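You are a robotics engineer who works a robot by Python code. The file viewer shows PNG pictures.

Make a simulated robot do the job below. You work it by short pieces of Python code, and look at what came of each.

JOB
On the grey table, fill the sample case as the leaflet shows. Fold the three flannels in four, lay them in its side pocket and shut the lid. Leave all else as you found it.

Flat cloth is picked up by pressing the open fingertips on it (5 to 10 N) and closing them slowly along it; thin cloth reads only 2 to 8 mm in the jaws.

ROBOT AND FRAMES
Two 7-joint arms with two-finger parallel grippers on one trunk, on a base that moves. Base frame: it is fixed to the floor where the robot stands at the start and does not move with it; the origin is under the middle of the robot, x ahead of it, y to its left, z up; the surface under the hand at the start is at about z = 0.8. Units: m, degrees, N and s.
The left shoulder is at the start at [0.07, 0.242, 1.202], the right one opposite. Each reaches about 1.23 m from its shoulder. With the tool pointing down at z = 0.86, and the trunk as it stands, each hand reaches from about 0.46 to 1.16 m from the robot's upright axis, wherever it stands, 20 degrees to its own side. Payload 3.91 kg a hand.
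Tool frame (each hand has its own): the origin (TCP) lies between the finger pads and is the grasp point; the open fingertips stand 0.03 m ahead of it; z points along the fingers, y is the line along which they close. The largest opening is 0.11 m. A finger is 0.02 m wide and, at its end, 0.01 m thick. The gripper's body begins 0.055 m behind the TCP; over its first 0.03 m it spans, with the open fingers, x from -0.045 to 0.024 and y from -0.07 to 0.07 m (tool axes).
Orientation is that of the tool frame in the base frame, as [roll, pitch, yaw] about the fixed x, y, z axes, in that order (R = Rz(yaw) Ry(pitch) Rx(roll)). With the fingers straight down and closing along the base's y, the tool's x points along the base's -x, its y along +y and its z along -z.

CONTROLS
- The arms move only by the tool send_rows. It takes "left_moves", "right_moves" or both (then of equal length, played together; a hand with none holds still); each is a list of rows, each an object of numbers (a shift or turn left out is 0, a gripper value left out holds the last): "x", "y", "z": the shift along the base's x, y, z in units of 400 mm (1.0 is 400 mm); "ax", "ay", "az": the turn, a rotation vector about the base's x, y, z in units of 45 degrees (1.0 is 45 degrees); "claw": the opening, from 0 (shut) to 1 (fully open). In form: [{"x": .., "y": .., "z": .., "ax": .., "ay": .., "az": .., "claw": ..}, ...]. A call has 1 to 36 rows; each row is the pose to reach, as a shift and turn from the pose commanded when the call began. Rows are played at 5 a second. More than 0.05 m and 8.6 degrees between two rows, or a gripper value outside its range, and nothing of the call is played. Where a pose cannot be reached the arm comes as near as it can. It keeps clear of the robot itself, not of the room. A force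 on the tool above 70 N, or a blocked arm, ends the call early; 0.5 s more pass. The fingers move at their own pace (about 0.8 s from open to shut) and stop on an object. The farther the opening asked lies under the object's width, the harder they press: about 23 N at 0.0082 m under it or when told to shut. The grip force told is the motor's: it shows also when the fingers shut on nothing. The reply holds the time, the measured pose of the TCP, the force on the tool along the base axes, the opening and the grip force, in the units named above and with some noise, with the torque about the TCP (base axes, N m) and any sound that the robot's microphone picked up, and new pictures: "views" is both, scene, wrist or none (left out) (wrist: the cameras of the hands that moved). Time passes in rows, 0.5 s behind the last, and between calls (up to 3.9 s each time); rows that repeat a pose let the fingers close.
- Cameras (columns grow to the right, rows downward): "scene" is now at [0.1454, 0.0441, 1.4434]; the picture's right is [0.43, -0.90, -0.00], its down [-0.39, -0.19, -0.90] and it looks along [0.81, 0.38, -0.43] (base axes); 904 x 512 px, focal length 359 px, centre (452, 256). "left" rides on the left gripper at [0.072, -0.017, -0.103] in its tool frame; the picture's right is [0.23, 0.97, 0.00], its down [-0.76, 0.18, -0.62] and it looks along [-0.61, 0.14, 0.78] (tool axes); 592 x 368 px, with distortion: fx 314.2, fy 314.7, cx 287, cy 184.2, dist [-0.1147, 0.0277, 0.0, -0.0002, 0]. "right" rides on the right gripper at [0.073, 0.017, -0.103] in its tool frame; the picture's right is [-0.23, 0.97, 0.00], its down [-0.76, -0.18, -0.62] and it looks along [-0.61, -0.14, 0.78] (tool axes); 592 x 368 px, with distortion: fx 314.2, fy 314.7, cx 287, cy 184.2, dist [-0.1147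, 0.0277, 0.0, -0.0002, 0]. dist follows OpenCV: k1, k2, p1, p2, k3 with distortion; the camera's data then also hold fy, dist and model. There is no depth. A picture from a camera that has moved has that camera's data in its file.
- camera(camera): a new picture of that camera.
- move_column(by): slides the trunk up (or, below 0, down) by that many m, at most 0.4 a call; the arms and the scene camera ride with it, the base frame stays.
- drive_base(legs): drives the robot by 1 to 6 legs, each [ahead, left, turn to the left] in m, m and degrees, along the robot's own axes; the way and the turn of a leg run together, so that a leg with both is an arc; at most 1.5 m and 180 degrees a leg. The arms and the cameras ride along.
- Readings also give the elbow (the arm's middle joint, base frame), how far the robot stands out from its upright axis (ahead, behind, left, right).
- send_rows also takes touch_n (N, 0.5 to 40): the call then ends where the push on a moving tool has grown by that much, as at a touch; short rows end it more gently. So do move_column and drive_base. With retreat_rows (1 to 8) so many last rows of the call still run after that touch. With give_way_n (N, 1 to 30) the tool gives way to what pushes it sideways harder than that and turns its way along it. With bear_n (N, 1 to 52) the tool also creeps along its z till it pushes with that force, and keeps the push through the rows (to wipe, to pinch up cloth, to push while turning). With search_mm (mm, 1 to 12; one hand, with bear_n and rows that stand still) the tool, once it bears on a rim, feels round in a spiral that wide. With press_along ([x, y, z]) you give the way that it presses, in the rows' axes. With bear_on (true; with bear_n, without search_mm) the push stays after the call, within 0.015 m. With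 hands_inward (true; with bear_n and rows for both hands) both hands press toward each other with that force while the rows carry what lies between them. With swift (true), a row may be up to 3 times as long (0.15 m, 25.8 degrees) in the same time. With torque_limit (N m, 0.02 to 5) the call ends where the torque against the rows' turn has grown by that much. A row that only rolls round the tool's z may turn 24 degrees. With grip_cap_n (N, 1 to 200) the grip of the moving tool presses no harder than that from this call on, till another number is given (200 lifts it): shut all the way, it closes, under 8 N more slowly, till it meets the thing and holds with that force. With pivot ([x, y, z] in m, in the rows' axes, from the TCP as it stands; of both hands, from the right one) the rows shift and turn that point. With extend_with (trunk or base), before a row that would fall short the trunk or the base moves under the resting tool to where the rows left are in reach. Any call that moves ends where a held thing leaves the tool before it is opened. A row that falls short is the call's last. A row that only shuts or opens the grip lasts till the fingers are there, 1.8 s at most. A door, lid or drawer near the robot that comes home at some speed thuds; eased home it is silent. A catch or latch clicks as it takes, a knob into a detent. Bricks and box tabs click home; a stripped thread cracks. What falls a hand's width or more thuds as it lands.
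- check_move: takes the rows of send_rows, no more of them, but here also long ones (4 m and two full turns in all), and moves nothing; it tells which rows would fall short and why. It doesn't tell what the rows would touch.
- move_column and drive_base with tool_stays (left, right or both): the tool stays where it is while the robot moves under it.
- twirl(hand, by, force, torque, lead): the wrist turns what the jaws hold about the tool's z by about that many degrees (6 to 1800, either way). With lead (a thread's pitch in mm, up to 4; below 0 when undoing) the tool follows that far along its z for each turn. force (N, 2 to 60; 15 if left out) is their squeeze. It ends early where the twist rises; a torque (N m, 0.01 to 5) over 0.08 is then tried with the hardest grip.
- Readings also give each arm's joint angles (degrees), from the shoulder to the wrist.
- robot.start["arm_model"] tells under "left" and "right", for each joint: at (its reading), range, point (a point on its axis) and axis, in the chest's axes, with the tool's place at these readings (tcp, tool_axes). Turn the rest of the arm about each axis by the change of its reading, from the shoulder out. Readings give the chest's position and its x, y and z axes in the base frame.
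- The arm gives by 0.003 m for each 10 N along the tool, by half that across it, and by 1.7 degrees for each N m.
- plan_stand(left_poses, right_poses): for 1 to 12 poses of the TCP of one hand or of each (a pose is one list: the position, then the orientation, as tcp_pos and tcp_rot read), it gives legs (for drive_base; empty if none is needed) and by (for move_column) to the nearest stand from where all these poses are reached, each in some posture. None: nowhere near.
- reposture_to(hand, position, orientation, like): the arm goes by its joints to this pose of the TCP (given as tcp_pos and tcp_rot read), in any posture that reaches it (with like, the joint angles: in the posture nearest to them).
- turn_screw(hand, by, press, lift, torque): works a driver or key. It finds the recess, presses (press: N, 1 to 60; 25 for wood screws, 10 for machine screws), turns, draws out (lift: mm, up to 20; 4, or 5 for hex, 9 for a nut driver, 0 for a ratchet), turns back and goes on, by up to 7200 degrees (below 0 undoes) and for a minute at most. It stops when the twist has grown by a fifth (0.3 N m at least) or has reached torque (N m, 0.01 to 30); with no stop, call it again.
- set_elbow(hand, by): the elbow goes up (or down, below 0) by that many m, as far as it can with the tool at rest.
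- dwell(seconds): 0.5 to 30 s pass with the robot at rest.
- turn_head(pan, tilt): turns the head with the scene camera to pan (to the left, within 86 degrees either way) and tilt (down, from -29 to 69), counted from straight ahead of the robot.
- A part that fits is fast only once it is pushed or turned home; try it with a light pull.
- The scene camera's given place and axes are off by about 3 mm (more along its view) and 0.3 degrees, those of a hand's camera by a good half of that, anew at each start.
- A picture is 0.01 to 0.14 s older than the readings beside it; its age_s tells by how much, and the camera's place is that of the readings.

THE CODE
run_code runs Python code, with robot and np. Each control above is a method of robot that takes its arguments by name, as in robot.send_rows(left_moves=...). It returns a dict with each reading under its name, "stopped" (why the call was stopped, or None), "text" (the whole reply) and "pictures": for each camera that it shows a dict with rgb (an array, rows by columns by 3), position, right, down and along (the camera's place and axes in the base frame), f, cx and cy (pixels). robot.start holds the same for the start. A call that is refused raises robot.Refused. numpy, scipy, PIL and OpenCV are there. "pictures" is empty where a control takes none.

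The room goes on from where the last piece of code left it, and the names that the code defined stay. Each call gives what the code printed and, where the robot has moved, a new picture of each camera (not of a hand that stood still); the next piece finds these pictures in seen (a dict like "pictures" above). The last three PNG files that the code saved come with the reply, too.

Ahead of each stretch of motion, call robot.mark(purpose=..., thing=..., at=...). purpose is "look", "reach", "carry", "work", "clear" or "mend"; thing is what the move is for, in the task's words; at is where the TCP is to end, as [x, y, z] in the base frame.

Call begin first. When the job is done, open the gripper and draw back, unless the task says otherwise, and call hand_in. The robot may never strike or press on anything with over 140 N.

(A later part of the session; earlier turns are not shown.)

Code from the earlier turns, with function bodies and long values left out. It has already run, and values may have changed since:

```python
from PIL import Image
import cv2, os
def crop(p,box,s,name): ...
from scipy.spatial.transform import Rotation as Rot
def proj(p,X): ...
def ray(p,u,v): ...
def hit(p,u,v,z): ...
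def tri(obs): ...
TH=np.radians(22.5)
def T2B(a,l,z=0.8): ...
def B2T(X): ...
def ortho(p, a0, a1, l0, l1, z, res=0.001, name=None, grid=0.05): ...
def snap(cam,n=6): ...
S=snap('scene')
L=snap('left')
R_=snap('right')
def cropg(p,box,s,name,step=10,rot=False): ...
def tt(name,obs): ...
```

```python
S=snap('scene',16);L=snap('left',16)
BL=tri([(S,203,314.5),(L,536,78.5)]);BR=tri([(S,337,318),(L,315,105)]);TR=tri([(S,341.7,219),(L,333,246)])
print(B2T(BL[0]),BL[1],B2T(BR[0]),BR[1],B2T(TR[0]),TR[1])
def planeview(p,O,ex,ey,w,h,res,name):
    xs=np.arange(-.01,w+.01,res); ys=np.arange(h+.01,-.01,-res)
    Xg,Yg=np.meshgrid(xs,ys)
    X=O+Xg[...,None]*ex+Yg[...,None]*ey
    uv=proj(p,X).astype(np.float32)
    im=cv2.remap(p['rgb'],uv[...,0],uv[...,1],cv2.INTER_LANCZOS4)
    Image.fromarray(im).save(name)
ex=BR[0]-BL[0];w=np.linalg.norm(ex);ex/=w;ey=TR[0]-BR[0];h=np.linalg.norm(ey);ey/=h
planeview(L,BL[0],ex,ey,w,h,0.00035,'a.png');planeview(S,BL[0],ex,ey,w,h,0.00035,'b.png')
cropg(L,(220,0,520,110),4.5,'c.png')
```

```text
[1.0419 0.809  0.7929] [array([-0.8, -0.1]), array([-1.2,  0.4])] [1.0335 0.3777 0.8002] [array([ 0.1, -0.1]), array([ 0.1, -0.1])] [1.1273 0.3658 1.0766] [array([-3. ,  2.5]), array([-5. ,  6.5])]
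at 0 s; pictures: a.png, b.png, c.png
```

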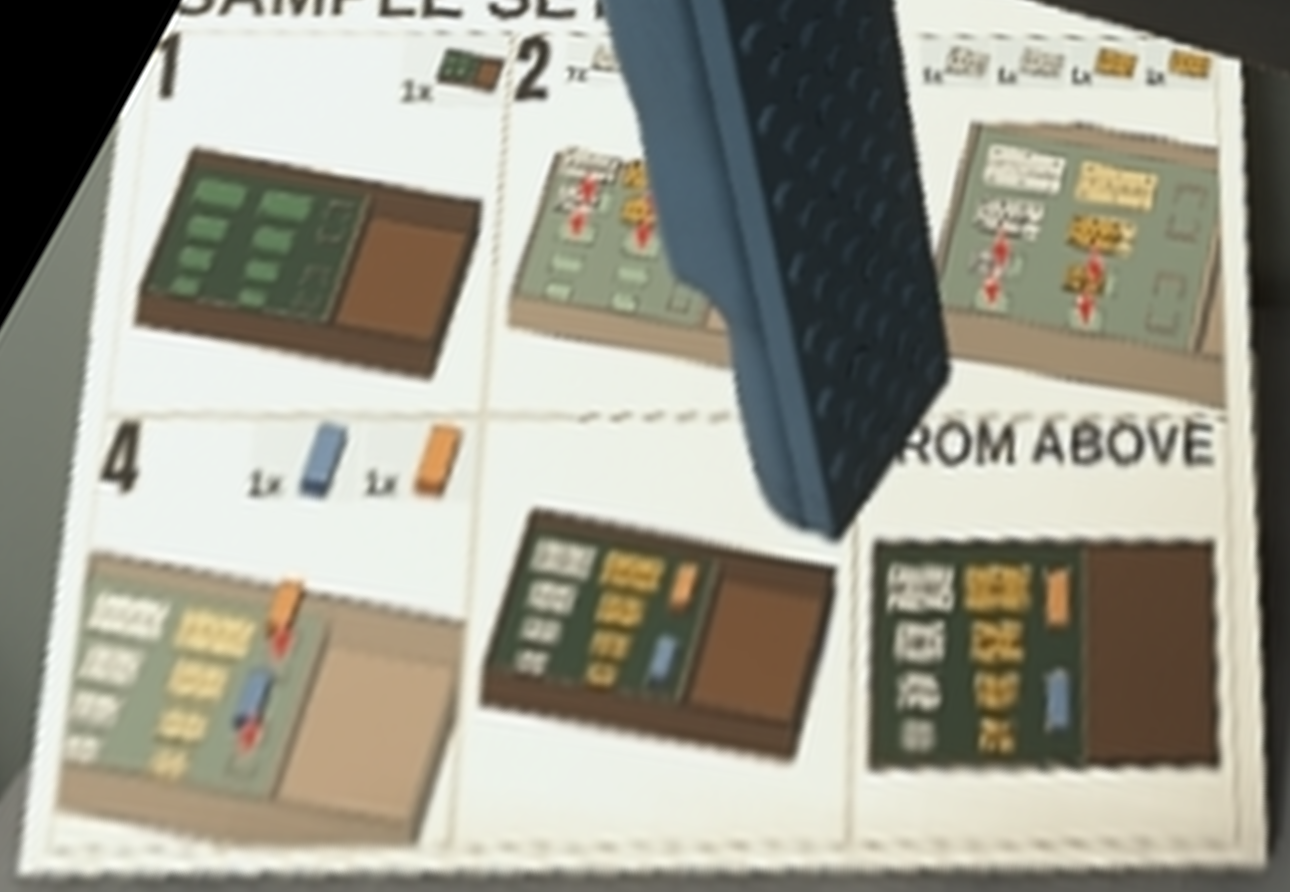

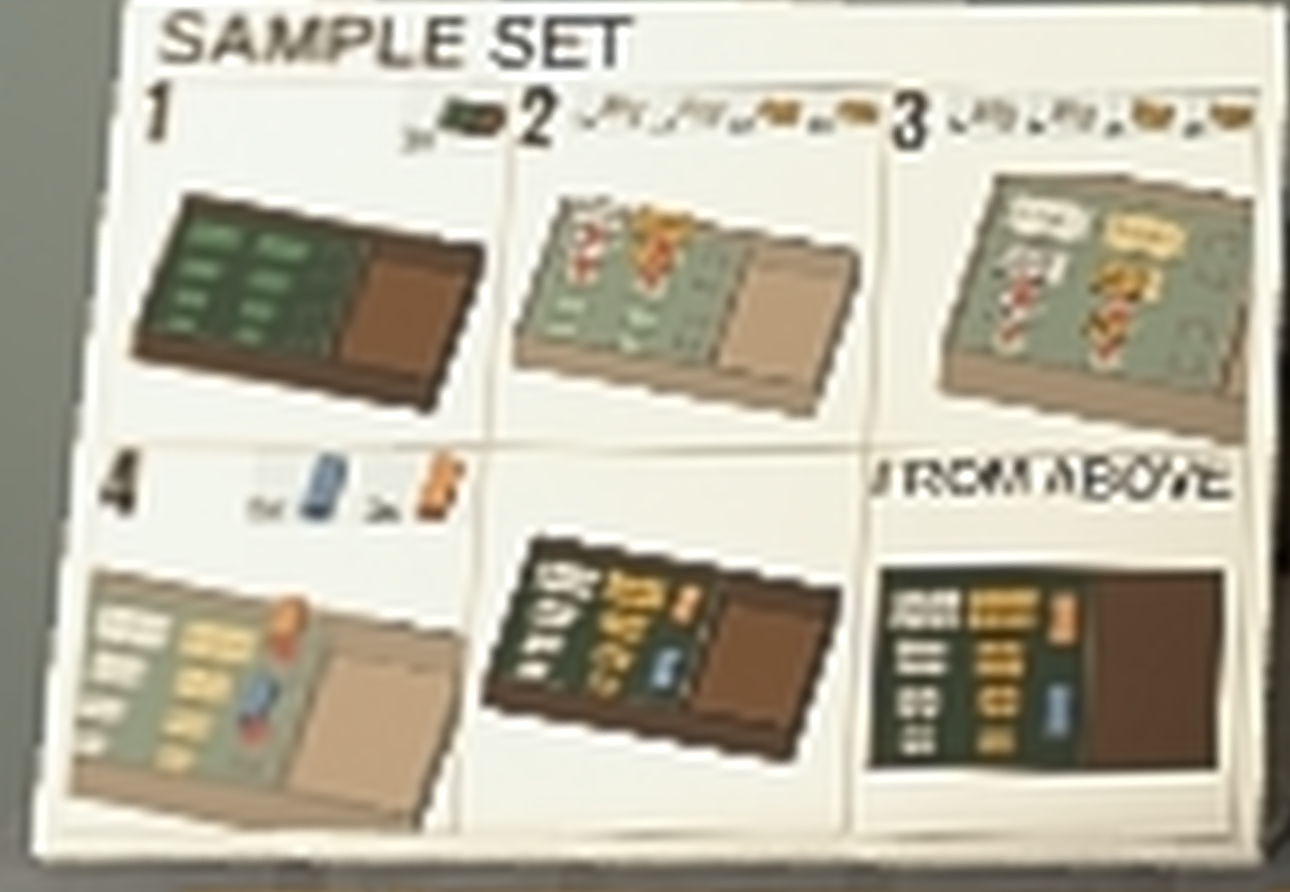

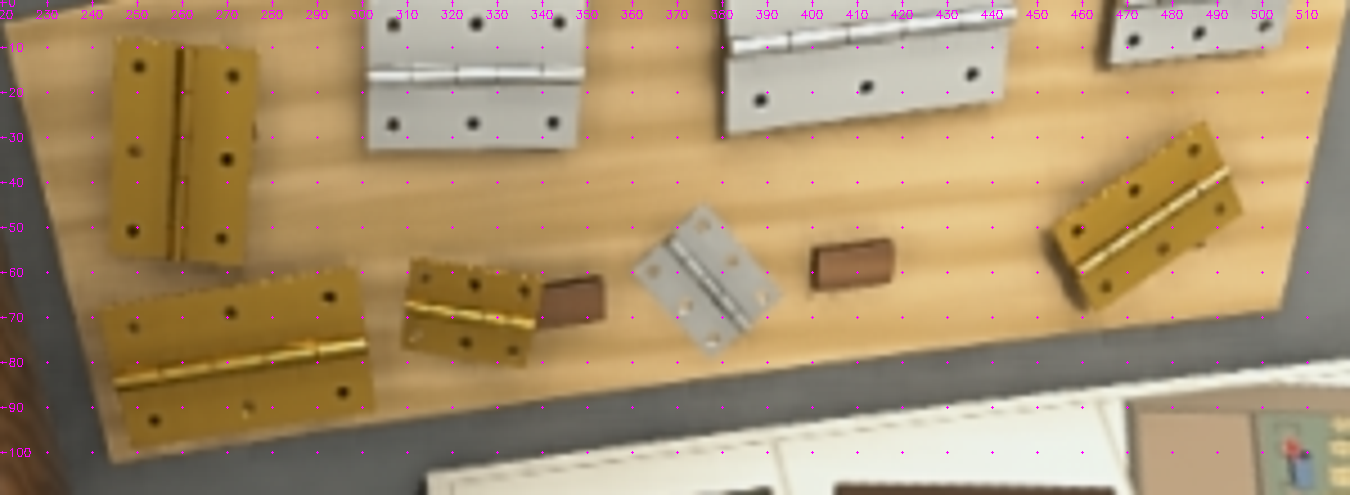

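```python
from scipy.spatial.transform import Slerp
print(S['r'].keys())
ST={'last':robot.start}
def RT(yawT,tilt=0,roll=0):
    # tool down, tool x at table yaw yawT; tilt about tool y, roll about tool x
    return Rot.from_euler('xyz',[180,0,yawT+22.5],degrees=True)*Rot.from_euler('y',tilt,degrees=True)*Rot.from_euler('x',roll,degrees=True)
def pose(h,r=None):
    r=r or ST['last']
    return np.array(r[h+'_tcp_pos'],float),Rot.from_euler('xyz',r[h+'_tcp_rot'],degrees=True)
def yawT(R):
    x=R.as_matrix()[:,0]; return (np.degrees(np.arctan2(x[1],x[0]))-22.5)%360
CL={'left':1.0,'right':1.0}
def W(a,l,z,R=None,op=None,v=None): return dict(p=T2B(a,l,z),R=R,op=op,v=v)
def build(paths,vmax=0.042,wmax=7.5,sm=2.0,base=None):
    hs=list(paths); n=len(paths[hs[0]])
    K={}
    for h in hs:
        p,R=(base or {}).get(h) or pose(h); c=CL[h]; k=[(p,R,c)]
        for w in paths[h]:
            p=w['p'] if w['p'] is not None else p; R=w['R'] if w['R'] is not None else R
            c=w['op']/0.11 if w['op'] is not None else c
            k.append((p,R,c))
        K[h]=k
    t=[0]
    for i in range(n):
        d=0.3
        for h in hs:
            a,b=K[h][i],K[h][i+1]; v=paths[h][i]['v'] or vmax
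            d=max(d,np.linalg.norm(b[0]-a[0])/v,np.degrees((b[1]*a[1].inv()).magnitude())/wmax,abs(b[2]-a[2])/0.25)
        t.append(t[-1]+d)
    t=np.array(t); N=int(np.ceil(t[-1]+sm-1e-6)); t=t*(N-sm)/t[-1]
    out={}
    for h in hs:
        k=K[h]; Ps=np.array([x[0] for x in k]); Rs=Rot.concatenate([x[1] for x in k]); Cs=np.array([x[2] for x in k]); sl=Slerp(t,Rs)
        rows=[]
        for j in range(1,N+1):
            ts=np.clip(np.linspace(j-sm,j,21),0,t[-1])
            p=np.array([np.interp(ts,t,Ps[:,i]).mean() for i in range(3)]); R=sl(ts).mean(); c=float(np.interp(ts,t,Cs).mean())
            rows.append((p,R,c))
        out[h]=rows
    return out,{h:K[h][0][:2] for h in hs}
def torows(rows,p0,R0):
    o=[]
    for p,R,c in rows:
        d=(p-p0)/0.4; rv=np.degrees((R*R0.inv()).as_rotvec())/45
        o.append(dict(x=float(d[0]),y=float(d[1]),z=float(d[2]),ax=float(rv[0]),ay=float(rv[1]),az=float(rv[2]),claw=float(np.clip(c,0,1))))
    return o
def show(r,hs=('left','right')):
    if r.get('stopped'): print('STOPPED:',r['stopped'])
    for h in hs:
        p,R=pose(h,r); z=R.as_matrix()[:,2]
        print(f"t={r['time']} {h} T",B2T(p),'yawT %.2f'%yawT(R),'zT',B2T(z).round(3),'F',B2T(np.array(r[h+'_ft_force'])).round(1),'M',B2T(np.array(r[h+'_moment'])).round(2),'op',r[h+'_opening'],'g',r[h+'_grasp_force'])
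    ex=[l for l in r['text'].split('\n') if l.split(':')[0] not in r and l.strip()]
    if ex: print('  ',ex)
def go(left=None,right=None,check=False,vmax=0.042,wmax=7.5,sm=2.0,hold=0,base=None,**kw):
    paths={h:w for h,w in (('left',left),('right',right)) if w}
    out,b=build(paths,vmax,wmax,sm,base)
    for h in out: out[h]+= [out[h][-1]]*hold
    N=len(next(iter(out.values())))
    if check:
        st=max(1,int(np.ceil(N/36))); idx=list(range(N-1,-1,-st))[::-1]
        r=robot.check_move(**{h+'_moves':torows([out[h][i] for i in idx],*b[h]) for h in out}); print(N,'rows',r['text']); return r
    i=0
    while i<N:
        j=min(N,i+36)
        r=robot.send_rows(**{h+'_moves':torows(out[h][i:j],*b[h]) for h in out},**kw)
        ST['last']=r
        for h in out:
            b[h]=out[h][j-1][:2]
            if not r.get('stopped'): CL[h]=out[h][j-1][2]
        if r.get('stopped'): break
        i=j
    ST['cmd']=b
    show(r,list(out)); return r
def rel(h,drows,op=None,**kw):
    # drows: list of (da,dl,dz[,op]) in table axes from the commanded pose
    rows=[]
    for d in drows:
        v=T2B(d[0],d[1],d[2])/0.4; row=dict(x=float(v[0]),y=float(v[1]),z=float(v[2]))
        if len(d)>3: row['claw']=float(d[3]/0.11); CL[h]=row['claw']
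        rows.append(row)
    r=robot.send_rows(**{h+'_moves':rows},**kw); ST['last']=r; show(r,[h]); return r
def mark(purpose,thing,a,l,z): robot.mark(purpose=purpose,thing=thing,at=[float(x) for x in T2B(a,l,z)])
show(robot.start)
for tgt in [(0.885,0.55,0.84,90),(0.963,0.665,0.84,60),(0.955,0.15,0.89,90),(0.955,0.03,0.89,90),(0.76,0.03,0.89,90),(0.965,0.493,0.83,140),(0.61,0.665,0.84,210)]:
    go(left=[W(*tgt[:3],RT(tgt[3]))],check=True)
```

```text
dict_keys(['stopped', 'text', 'taken', 'pictures'])
t=0.0 left T [0.8499 0.3529 1.2545] yawT 157.50 zT [ 0.  0. -1.] F [0. 0. 0.] M [0. 0. 0.] op 0.11 g 0.1
t=0.0 right T [ 0.6747 -0.304   1.2047] yawT 157.50 zT [-0.002 -0.001 -1.   ] F [0. 0. 0.] M [0. 0. 0.] op 0.11 g 0.0
13 rows every row is in reach
15 rows every row is in reach
13 rows every row is in reach
14 rows every row is in reach
14 rows every row is in reach
13 rows every row is in reach
16 rows every row is in reach
at 0 s; pictures: scene
```

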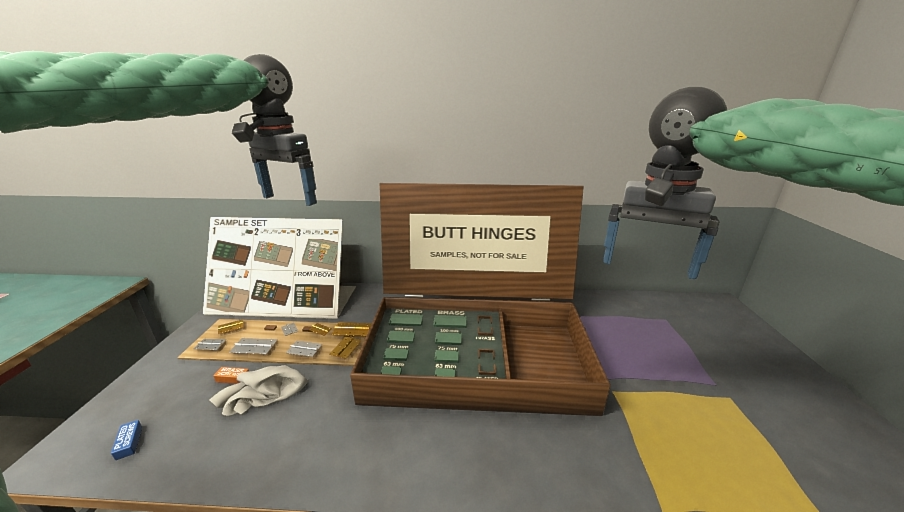

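```python
mark('reach','100 mm plated hinge',0.881,0.55,0.90)
r=go(left=[W(0.881,0.55,0.97,RT(90),0.08),W(0.881,0.55,0.90)])
LOG={}
def sn(name,cam='left',n=5):
    p=snap(cam,n); p['pose']=pose(cam) if cam!='scene' else None; p['op']=ST['last'].get(cam+'_opening'); LOG[name]=p; return p
p=sn('p100_hover')
print(r['text'])
cropg(p,(0,0,592,280),2.4,'a.png',step=20)
```

```text
t=3.9 left T [0.8794 0.5495 0.9013] yawT 89.90 zT [-0.005  0.002 -1.   ] F [ 0.2 -0.1  0. ] M [0.01 0.03 0.  ] op 0.081 g 0.0
time: 3.9
left_tcp_pos: [0.6022, 0.8442, 0.9013]
left_tcp_rot: [-179.7, -0.1, 112.4]
left_ft_force: [0.2, 0.0, 0.0]
left_moment: [0.0, 0.03, 0.0]
left_opening: 0.081
left_grasp_force: 0.0
left_joint angles: [-18.4, 89.8, 7.7, 87.8, 90.0, -79.1, -69.8]
left_elbow: [0.106, 0.783, 1.194]
right_tcp_pos: [0.7394, -0.0229, 1.2045]
right_tcp_rot: [-179.9, -0.1, 180.0]
right_ft_force: [-0.1, 0.3, 0.2]
right_moment: [-0.04, -0.01, 0.0]
right_opening: 0.11
right_grasp_force: 0.0
right_joint angles: [105.5, 30.6, -88.4, 100.8, -75.3, 96.5, -108.7]
right_elbow: [0.536, -0.486, 1.333]
left joints allow a turn about the tool's z of: [100.0, -240.0]
trunk travel left (down, up): [-0.647, 0.293]
robot x, y, heading: [0.0007, 0.0027, -0.0]
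stands out: [0.79, 0.27, 0.93, 0.56]
chest position: [0.0095, 0.0053, 1.2017]
chest axes: [[1.0, -0.0003, -0.0079], [0.0002, 1.0, -0.0045], [0.0079, 0.0045, 1.0]]
head pan, tilt: [25.3, 25.2]
at 4 s; pictures: scene, left, a.png
```

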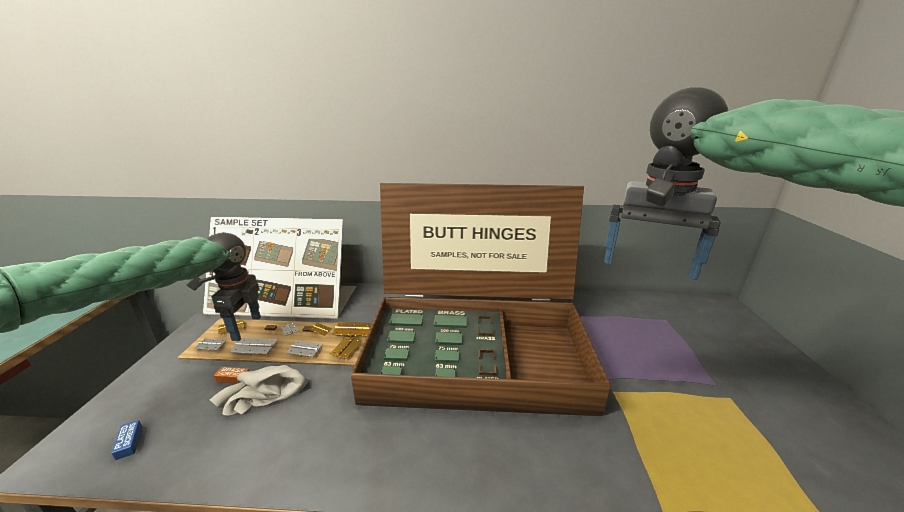

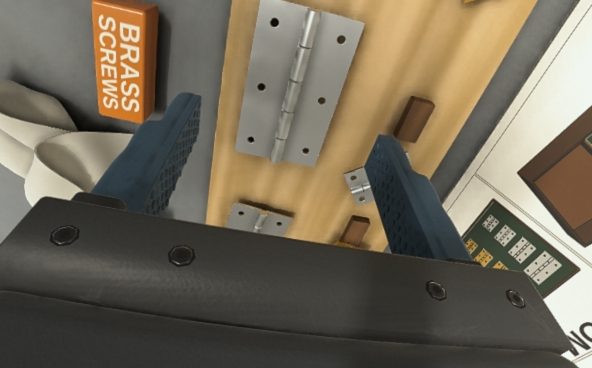

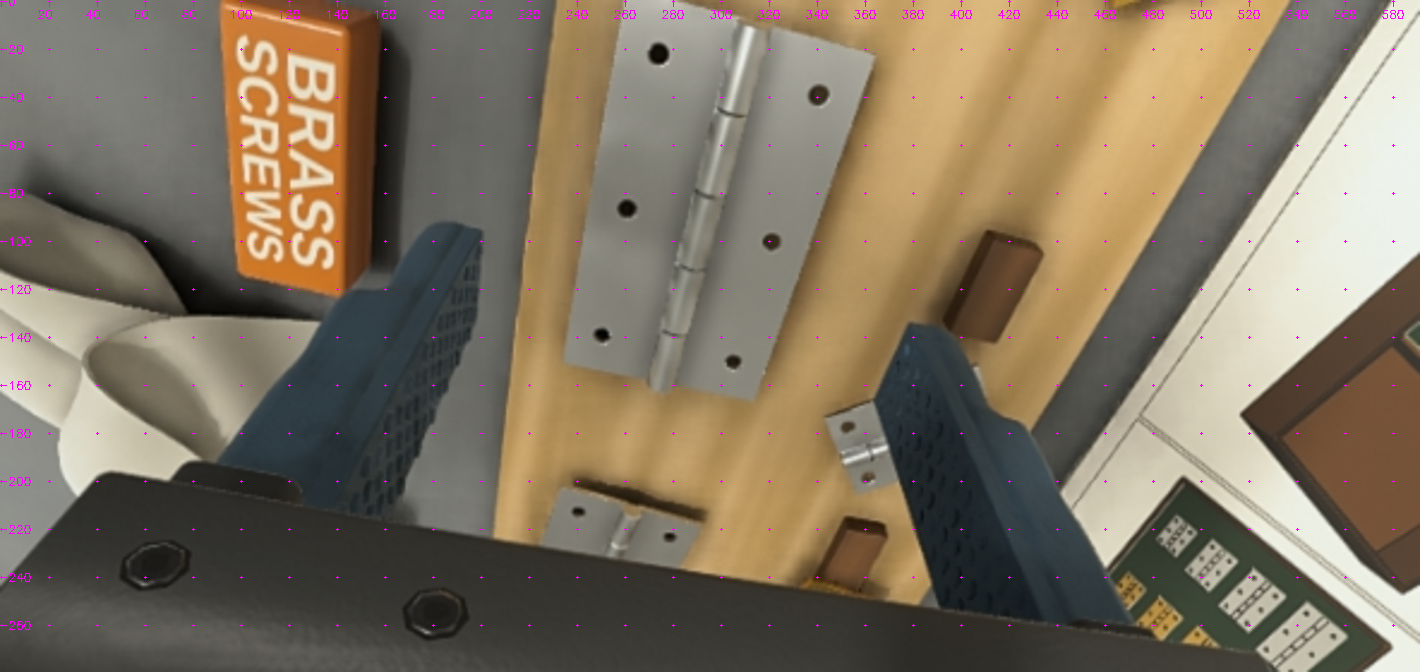

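```python
LOG['L0']=L; L['pose']=pose('left',robot.start); LOG['S0']=S; LOG['R0']=R_; R_['pose']=pose('right',robot.start)
def blob(p,u,v,r,it=4):
    im=p['rgb'].astype(float); H,Wd=im.shape[:2]
    for k in range(it):
        x0,x1=max(0,int(u-2.2*r-2)),min(Wd,int(u+2.2*r+3)); y0,y1=max(0,int(v-2.2*r-2)),min(H,int(v+2.2*r+3))
        X,Y=np.meshgrid(np.arange(x0,x1),np.arange(y0,y1)); d=np.hypot(X-u,Y-v); g=im[y0:y1,x0:x1].mean(2)
        ring=(d>r*1.3+0.7)&(d<r*1.7+1.7); bg=np.median(g[ring])
        w=np.clip(bg-g,0,None)*(d<r*1.3+0.7); m=np.percentile(w[d<r],75)+1e-6
        w=np.clip((w/m-0.25)/0.5,0,1)
        u,v=(w*X).sum()/w.sum(),(w*Y).sum()/w.sum()
    return np.array([u,v])
p=LOG['p100_hover']
H1=[blob(p,u,v,4) for u,v in [(274,22),(260.5,86),(250,139),(340.5,39),(321,100),(305,150)]]
H0=[blob(L,u,v,1.5) for u,v in [(435.6,15.8),(412,18.7),(388.5,21.7)]]
print(np.array(H1),np.array(H0))
for a,b in zip(H1[3:],H0):
    X,e=tri([(p,*(a+.5)),(L,*(b+.5))]); print(B2T(X),e)
    X,e=tri([(p,*(a)),(L,*(b))]); print('  ',B2T(X),e)
for z in (0.812,0.816,0.82):
    Q=np.array([B2T(hit(p,*h,z)) for h in H1]); print(z,Q.mean(0),np.linalg.norm(Q[0]-Q[2]),np.linalg.norm(Q[3]-Q[5]),np.linalg.norm(Q[0]-Q[3]),np.linalg.norm(Q[2]-Q[5]))
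    C=np.array([B2T(hit(p,*h,z)) for h in [(364.5,22.5),(314,166),(234.7,150.5)]]); print('  L,W',np.linalg.norm(C[0]-C[1]),np.linalg.norm(C[1]-C[2]))
print(Q)
print(p['position'],p['r']['taken'])
```

```text
[[274.1178  22.0202]
 [260.927   86.4138]
 [250.5117 139.1036]
 [340.7169  39.1495]
 [321.202  100.2065]
 [305.2896 150.2157]] [[435.5972  15.9495]
 [412.0247  18.9435]
 [388.5695  21.8436]]
[0.9005 0.587  0.8213] [array([-1.5, -0.5]), array([-0. ,  0.6])]
   [0.9003 0.5869 0.8195] [array([-1.9, -0.7]), array([-0. ,  0.8])]
[0.9006 0.549  0.8206] [array([-1.2, -0.4]), array([-0. ,  0.5])]
   [0.9003 0.5486 0.8191] [array([-1.5, -0.5]), array([-0. ,  0.7])]
[0.9004 0.5111 0.8205] [array([-1.3, -0.4]), array([0. , 0.6])]
   [0.9001 0.5106 0.8191] [array([-1.5, -0.5]), array([0. , 0.7])]
0.812 [0.8828 0.5458 0.812 ] 0.07928443962712398 0.07918418921242358 0.039908441898515994 0.04011838212327693
  L,W 0.1033601269967105 0.059854117276140935
0.816 [0.8824 0.5474 0.816 ] 0.07764378903990997 0.077545613129394 0.03908260761194569 0.039288203496825304
  L,W 0.10122127284261419 0.05861554268170465
0.82 [0.882 0.549 0.82 ] 0.07600313845269596 0.07590703704636395 0.038256773325375054 0.038458024870373565
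  L,W 0.09908241868851764 0.05737696808726804
[[0.8631 0.587  0.82  ]
 [0.8628 0.5491 0.82  ]
 [0.8625 0.511  0.82  ]
 [0.9014 0.5869 0.82  ]
 [0.9011 0.5489 0.82  ]
 [0.901  0.5109 0.82  ]]
[0.5595 0.9049 1.0053]
at 4 s; pictures: none, as the robot has not moved
```

```python
def camtool(p):
    t,R=p['pose']; M=R.as_matrix()
    return M.T@(np.array(p['position'])-t), M.T@np.array([p['right'],p['down'],p['along']]).T
for k in ('L0','p100_hover','R0'):
    c,A=camtool(LOG[k]); print(k,c,A.T)
def toolpt(p,x): t,R=p['pose']; return t+R.apply(x)
def overlay(p,pts,box,s,name,col=(255,0,0)):
    x0,y0,x1,y1=box
    im=np.array(Image.fromarray(p['rgb']).crop(box).resize((int((x1-x0)*s),int((y1-y0)*s)),Image.BICUBIC))
    for X in pts:
        u,v=proj(p,X); cv2.drawMarker(im,(int((u-x0+.5)*s),int((v-y0+.5)*s)),col,cv2.MARKER_CROSS,9,1)
    Image.fromarray(im).save(name)
p=LOG['p100_hover']
q=dict(p); q['rgb']=np.clip(p['rgb'].astype(float)*1.8,0,255).astype(np.uint8)
overlay(q,[toolpt(p,[x,s*(0.081/2+dy),z]) for x in (-.01,.01) for s in (-1,1) for z in (0.03,0.0,-0.03) for dy in (0,0.01)],(100,70,470,270),3.8,'a.png')
q=dict(L); q['rgb']=np.clip(L['rgb'].astype(float)*1.8,0,255).astype(np.uint8)
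overlay(q,[toolpt(L,[x,s*(0.11/2+dy),z]) for x in (-.01,.01) for s in (-1,1) for z in (0.03,0.0,-0.03) for dy in (0,0.01)],(40,60,520,280),3,'b.png')
```

```text
L0 [ 0.0724 -0.017  -0.1038] [[ 0.2278  0.9737 -0.0013]
 [-0.762   0.1775 -0.6228]
 [-0.6062  0.1429  0.7824]]
p100_hover [ 0.0726 -0.0169 -0.1038] [[ 0.2276  0.9737  0.0003]
 [-0.7617  0.1782 -0.623 ]
 [-0.6067  0.1415  0.7822]]
R0 [ 0.0731  0.0168 -0.1037] [[-0.2273  0.9738 -0.0016]
 [-0.7613 -0.1788 -0.6233]
 [-0.6072 -0.1404  0.7821]]
at 4 s; pictures: a.png, b.png
```

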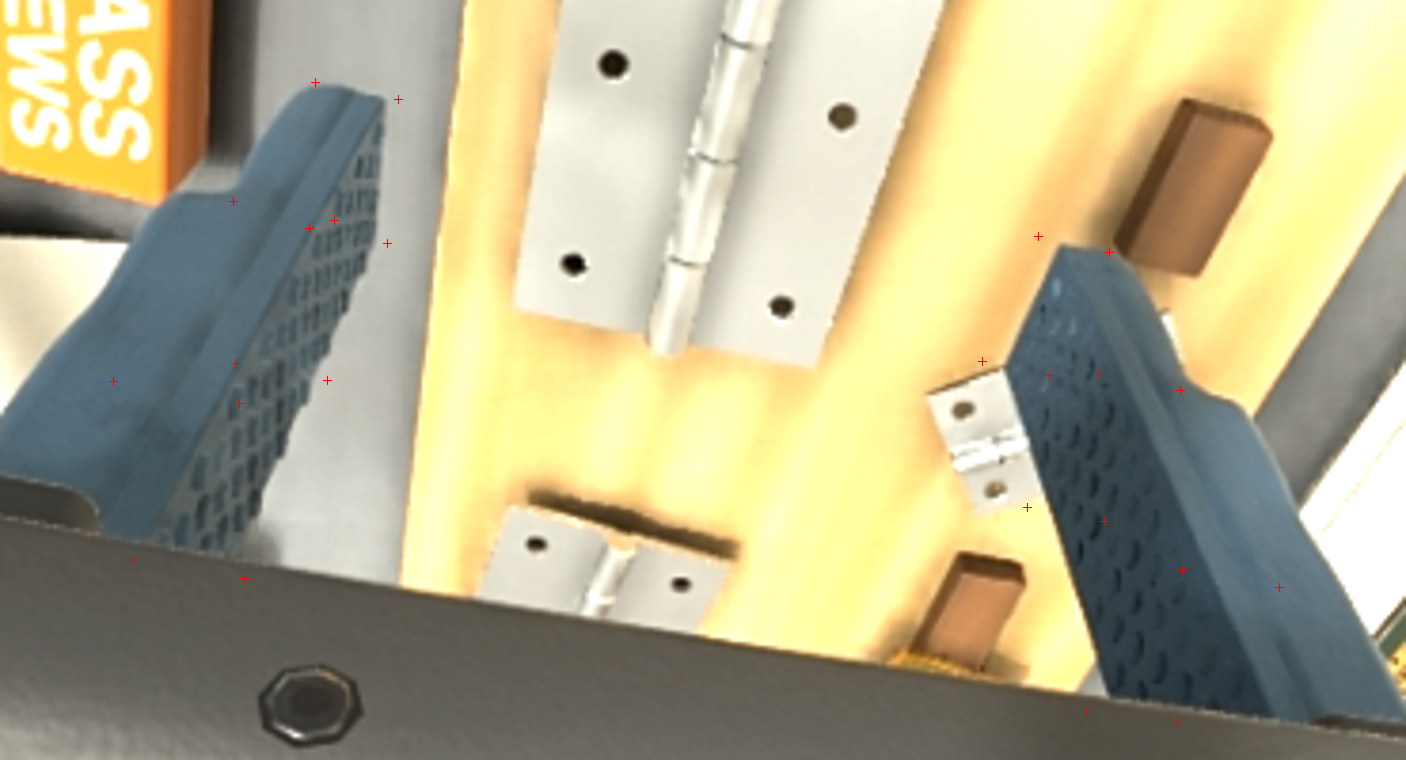

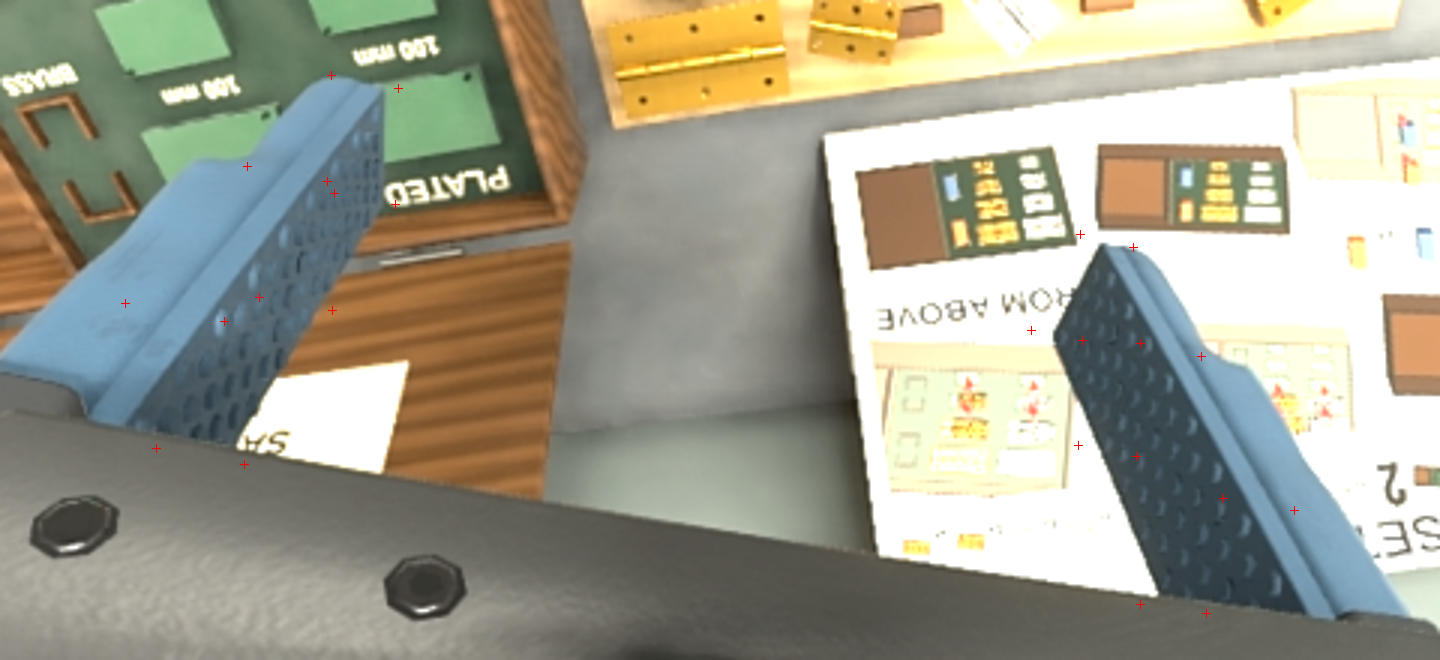

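```python
from scipy.optimize import least_squares
CAL={'left':np.zeros(6),'right':np.zeros(6),'scene':np.zeros(6)}
for k,c in (('L0','left'),('p100_hover','left'),('R0','right'),('S0','scene')): LOG[k]['cam']=c
def corr(p,x=None):
    x=CAL[p['cam']] if x is None else x
    A=np.array([p['right'],p['down'],p['along']]).T
    U,_,Vt=np.linalg.svd(A); A=U@Vt
    q=dict(p); q['position']=np.array(p['position'])+A@x[:3]; A2=A@Rot.from_rotvec(x[3:6]).as_matrix()
    q['right'],q['down'],q['along']=A2.T; return q
def sn(name,cam='left',n=5):
    p=snap(cam,n); p['cam']=cam; p['pose']=pose(cam) if cam!='scene' else None; p['op']=ST['last'].get(cam+'_opening'); LOG[name]=p; return p
p=LOG['p100_hover']; L['op']=0.11; R_['op']=0.11
def zoom4(items,name,r=14,s=12,gain=1):
    ims=[]
    for pp,u,v in items:
        x0,y0=int(round(u))-r,int(round(v))-r
        im=np.array(Image.fromarray(np.clip(pp['rgb'].astype(float)*gain,0,255).astype(np.uint8)).crop((x0,y0,x0+2*r+1,y0+2*r+1)).resize(((2*r+1)*s,)*2,Image.BICUBIC))
        cv2.drawMarker(im,(int((u-x0+.5)*s),int((v-y0+.5)*s)),(255,0,0),cv2.MARKER_CROSS,12,1)
        cv2.putText(im,f'{u:.1f},{v:.1f}',(2,14),cv2.FONT_HERSHEY_SIMPLEX,0.5,(255,0,255),1); ims.append(im)
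    while len(ims)%4: ims.append(ims[0]*0)
    Image.fromarray(np.vstack([np.hstack(ims[i:i+4]) for i in range(0,len(ims),4)])).save(name)
zoom4([(p,200.8,95.5),(p,378.5,133.8),(p,364,166.5),(p,198.8,133),(L,167.5,88),(L,407,141),(L,391,172.5),(L,167,126)],'a.png',gain=1.5)
zoom4([(p,492.3,198.5),(p,579,269),(L,390.7,108.7),(L,398.7,141),(p,240.5,212.5),(p,278.5,223),(p,352.6,177),(p,361,198.5),(L,343.6,4.5),(L,342.5,26.7),(L,375.6,49.3),(L,364.5,59.6)],'b.png')
```

```text
at 4 s; pictures: a.png, b.png
```

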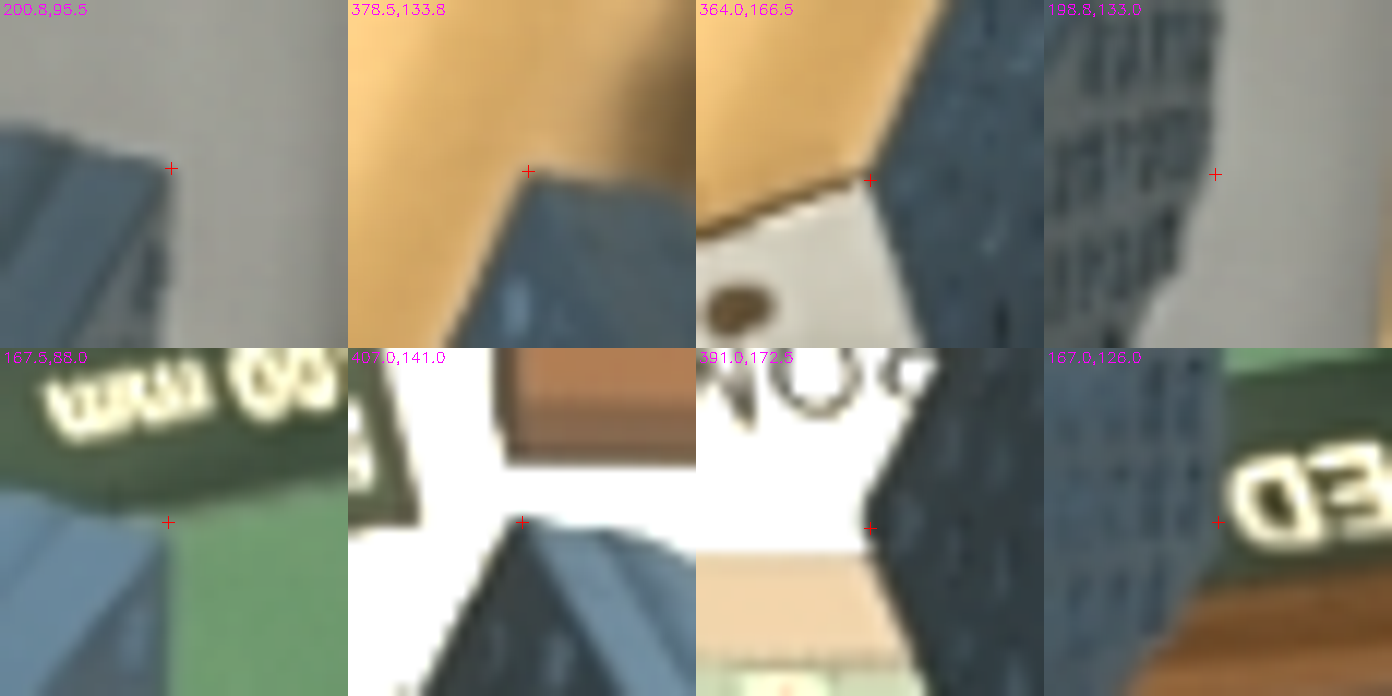

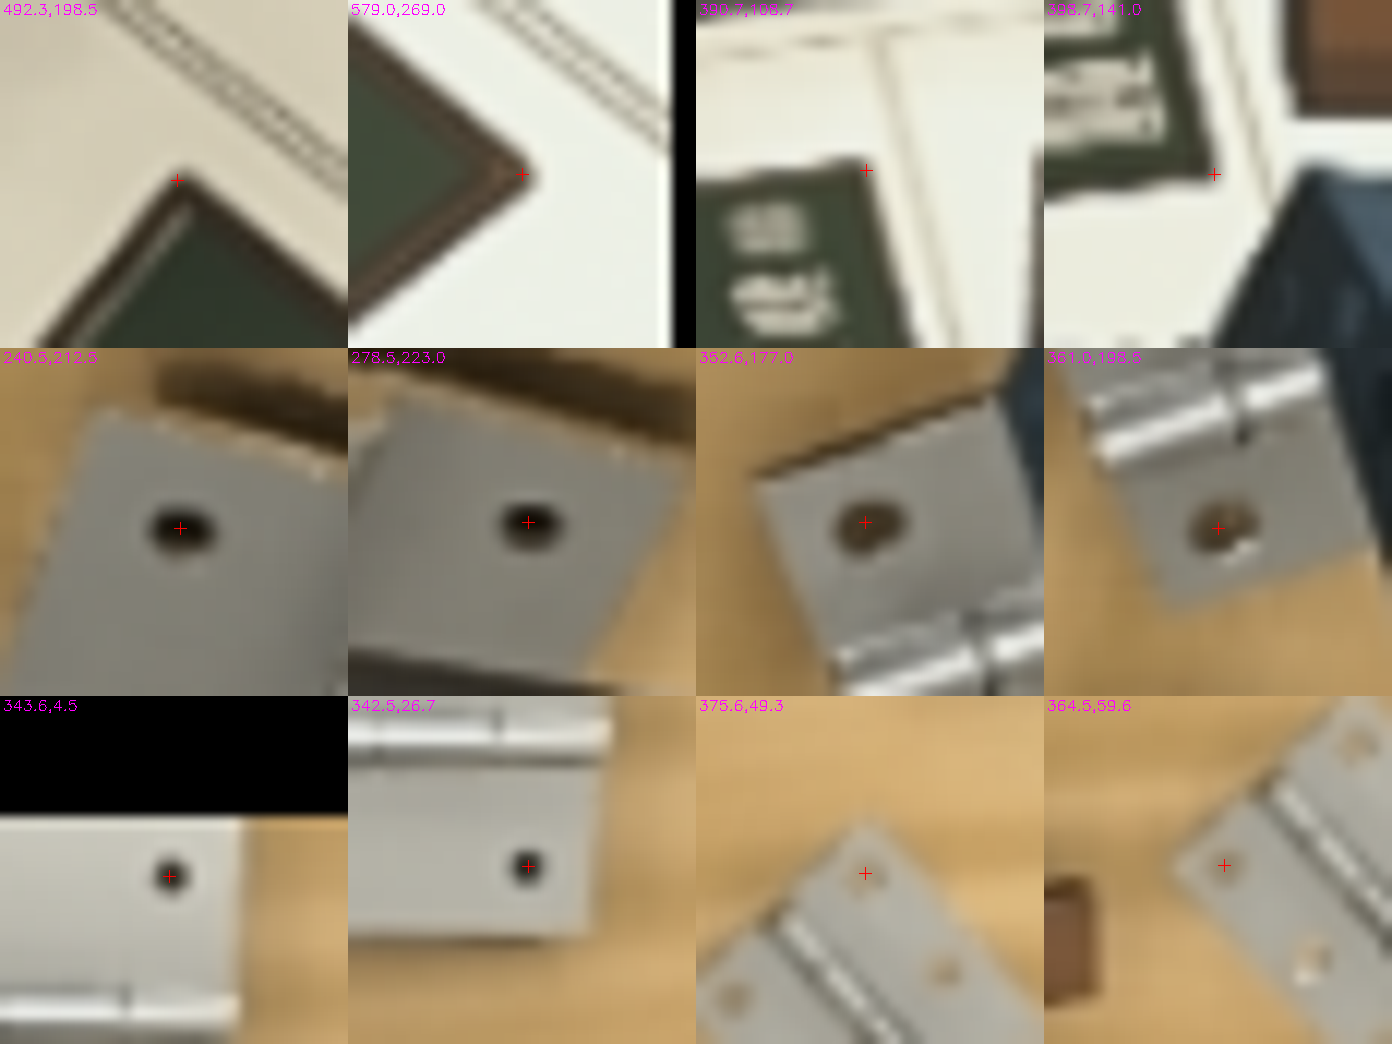

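```python
OBS=[]  # (picture name, point name, u, v, sigma)
def ob(pn,name,uv,s=0.3): OBS.append((pn,name,float(uv[0]),float(uv[1]),s))
for i in range(3): ob('p100_hover',f'p100h{i+3}',H1[3+i]); ob('L0',f'p100h{i+3}',H0[i])
for n,a,b in [('p75a',(240.6,212.7),(343.7,4.5)),('p75b',(278.7,223.2),(342.4,26.7)),('p50a',(353,177.4),(375.6,49.5)),('p50b',(361.4,198.5),(364.5,59.7)),('lf1',(492.8,197.6),(390.6,107.9)),('lf2',(580.4,269.2),(398.9,141.3))]:
    ob('p100_hover',n,a,0.4); ob('L0',n,b,0.4)
FOBS=[('p100_hover',1,-1,200.8,95.3),('p100_hover',1,1,378.5,133.6),('p100_hover',-1,1,363.8,165.8),('p100_hover',-1,-1,198.5,132.5),('L0',1,-1,167.7,87.8),('L0',1,1,406.6,140.5),('L0',-1,1,390.3,171.5),('L0',-1,-1,167.3,127.3)]
def BA(usef=True,verbose=True,cams=('left',),fz=0.002):
    names=sorted({o[1] for o in OBS}); names=[n for n in names if sum(o[1]==n for o in OBS)>1]
    O=[o for o in OBS if o[1] in names]
    pics=sorted({o[0] for o in O})
    X0=[tri([(corr(LOG[o[0]]),o[2],o[3]) for o in O if o[1]==n])[0] for n in names]
    nc=6*len(cams); npc=6*len(pics)
    x0=np.concatenate([CAL[c] for c in cams]+[np.zeros(npc),[0.01,0.03,0.0],np.ravel(X0)])
    def res(x,det=False):
        C={c:x[6*i:6*i+6] for i,c in enumerate(cams)}; r=[]
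        for c in cams: r+=list(C[c]/np.array([.002,.002,.006,.004,.004,.004]))
        PP={}
        for i,pn in enumerate(pics):
            e=x[nc+6*i:nc+6*i+6]; r+=list(e/np.array([.0004]*3+[.0006]*3)); cam=LOG[pn]['cam']; PP[pn]=corr(LOG[pn],C.get(cam,CAL[cam])+e)
        fw,fzz,fo=x[nc+npc:nc+npc+3]; r+=[(fw-.01)/.001,(fzz-.03)/fz,fo/.001]
        Xs=x[nc+npc+3:].reshape(-1,3); D=[]
        for pn,n,u,v,s in O:
            e=proj(PP[pn],Xs[names.index(n)])-[u,v]; r+=list(e/s); D.append((pn,n,e.round(2)))
        if usef:
            for pn,sx,sy,u,v in FOBS:
                pp=LOG[pn]
                if pp['cam'] not in C: continue
                e=proj(corr(pp,C[pp['cam']]),toolpt(pp,[sx*fw,sy*(pp['op']/2+fo),fzz]))-[u,v]; r+=list(e/0.7); D.append((pn,'f',e.round(2)))
        return D if det else np.array(r)
    s=least_squares(res,x0,x_scale=0.001,loss='soft_l1',f_scale=2)
    cov=np.linalg.inv(s.jac.T@s.jac); sd=np.sqrt(np.diag(cov))
    for i,c in enumerate(cams): print(c,'dt mm',s.x[6*i:6*i+3]*1e3,'+-',sd[6*i:6*i+3]*1e3,'dr deg',np.degrees(s.x[6*i+3:6*i+6]),'+-',np.degrees(sd[6*i+3:6*i+6]))
    print('finger',s.x[nc+npc:nc+npc+3],'cost',s.cost)
    PT={n:B2T(X) for n,X in zip(names,s.x[nc+npc+3:].reshape(-1,3))}
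    if verbose:
        for d in res(s.x,True): print(d)
        for n in PT: print(n,PT[n])
    return {c:s.x[6*i:6*i+6] for i,c in enumerate(cams)},PT
c,PT=BA(False,False); print(PT)
c,PT=BA(True)
```

```text
left dt mm [-0.3582  0.3153  2.3261] +- [1.44   1.8924 3.4661] dr deg [-0.0509 -0.0148  0.0232] +- [0.2    0.1881 0.2233]
finger [ 0.01  0.03 -0.  ] cost 0.3174867951985627
{'lf1': array([1.0461, 0.5114, 0.8334]), 'lf2': array([1.0807, 0.5109, 0.8941]), 'p100h3': array([0.9011, 0.5853, 0.82  ]), 'p100h4': array([0.901 , 0.5473, 0.8192]), 'p100h5': array([0.9009, 0.5094, 0.8191]), 'p50a': array([0.9445, 0.4897, 0.8116]), 'p50b': array([0.9593, 0.4704, 0.8109]), 'p75a': array([0.8653, 0.4397, 0.8188]), 'p75b': array([0.898 , 0.4352, 0.8189])}
left dt mm [-0.6921 -0.6755  5.685 ] +- [0.473  1.0953 2.0395] dr deg [ 0.0457 -0.0229 -0.1256] +- [0.1306 0.1594 0.1197]
finger [0.0095 0.0291 0.0005] cost 3.049876091350381
('p100_hover', 'p100h3', array([-0.03, -0.01]))
('L0', 'p100h3', array([0.01, 0.08]))
('p100_hover', 'p100h4', array([0.02, 0.01]))
('L0', 'p100h4', array([-0.01, -0.06]))
('p100_hover', 'p100h5', array([-0.02, -0.01]))
('L0', 'p100h5', array([0.  , 0.04]))
('p100_hover', 'p75a', array([0.03, 0.01]))
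('L0', 'p75a', array([-0.  , -0.05]))
('p100_hover', 'p75b', array([0.04, 0.01]))
('L0', 'p75b', array([-0.01, -0.07]))
('p100_hover', 'p50a', array([-0.04, -0.01]))
('L0', 'p50a', array([0.02, 0.09]))
('p100_hover', 'p50b', array([0.03, 0.01]))
('L0', 'p50b', array([-0.02, -0.07]))
('p100_hover', 'lf1', array([0.03, 0.  ]))
('L0', 'lf1', array([-0.04, -0.06]))
('p100_hover', 'lf2', array([-0.02, -0.  ]))
('L0', 'lf2', array([0.04, 0.04]))
('p100_hover', 'f', array([ 0.51, -0.1 ]))
('p100_hover', 'f', array([0.35, 0.09]))
('p100_hover', 'f', array([0.08, 0.27]))
('p100_hover', 'f', array([-0.14,  0.4 ]))
('L0', 'f', array([-0.15,  0.54]))
('L0', 'f', array([-0.14, -0.57]))
('L0', 'f', array([-0.33, -0.22]))
('L0', 'f', array([-0.25, -0.51]))
lf1 [1.0459 0.5106 0.8296]
lf2 [1.0805 0.5102 0.8903]
p100h3 [0.9008 0.5841 0.8164]
p100h4 [0.9008 0.5462 0.8156]
p100h5 [0.9007 0.5083 0.8156]
p50a [0.9444 0.4887 0.808 ]
p50b [0.9592 0.4695 0.8072]
p75a [0.8653 0.4385 0.8153]
p75b [0.8979 0.4342 0.8154]
at 4 s; pictures: none, as the robot has not moved
```

```python
CAL['left']=c['left']
p=corr(LOG['p100_hover'])
Q=np.array([B2T(hit(p,*h,0.8157)) for h in H1]); cen=Q.mean(0); d=(Q[0]-Q[2]+Q[3]-Q[5]); yw=np.degrees(np.arctan2(d[1],d[0])); print(cen,yw)
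mark('reach','100 mm plated hinge',cen[0],cen[1],0.8405)
r=go(left=[W(cen[0],cen[1],0.865,RT(yw),0.072),W(cen[0],cen[1],0.8405,v=0.015)],vmax=0.025)
p=sn('p100_low')
cropg(p,(100,0,500,280),3.2,'a.png',step=20)
```

```text
[0.8817 0.5463 0.8157] 89.72492445196538
t=5.5 left T [0.8815 0.5458 0.8406] yawT 89.80 zT [ 0.007 -0.    -1.   ] F [-0.4 -0.2 -0.4] M [ 0.01 -0.06  0.01] op 0.073 g 0.0
at 6 s; pictures: scene, left, a.png
```

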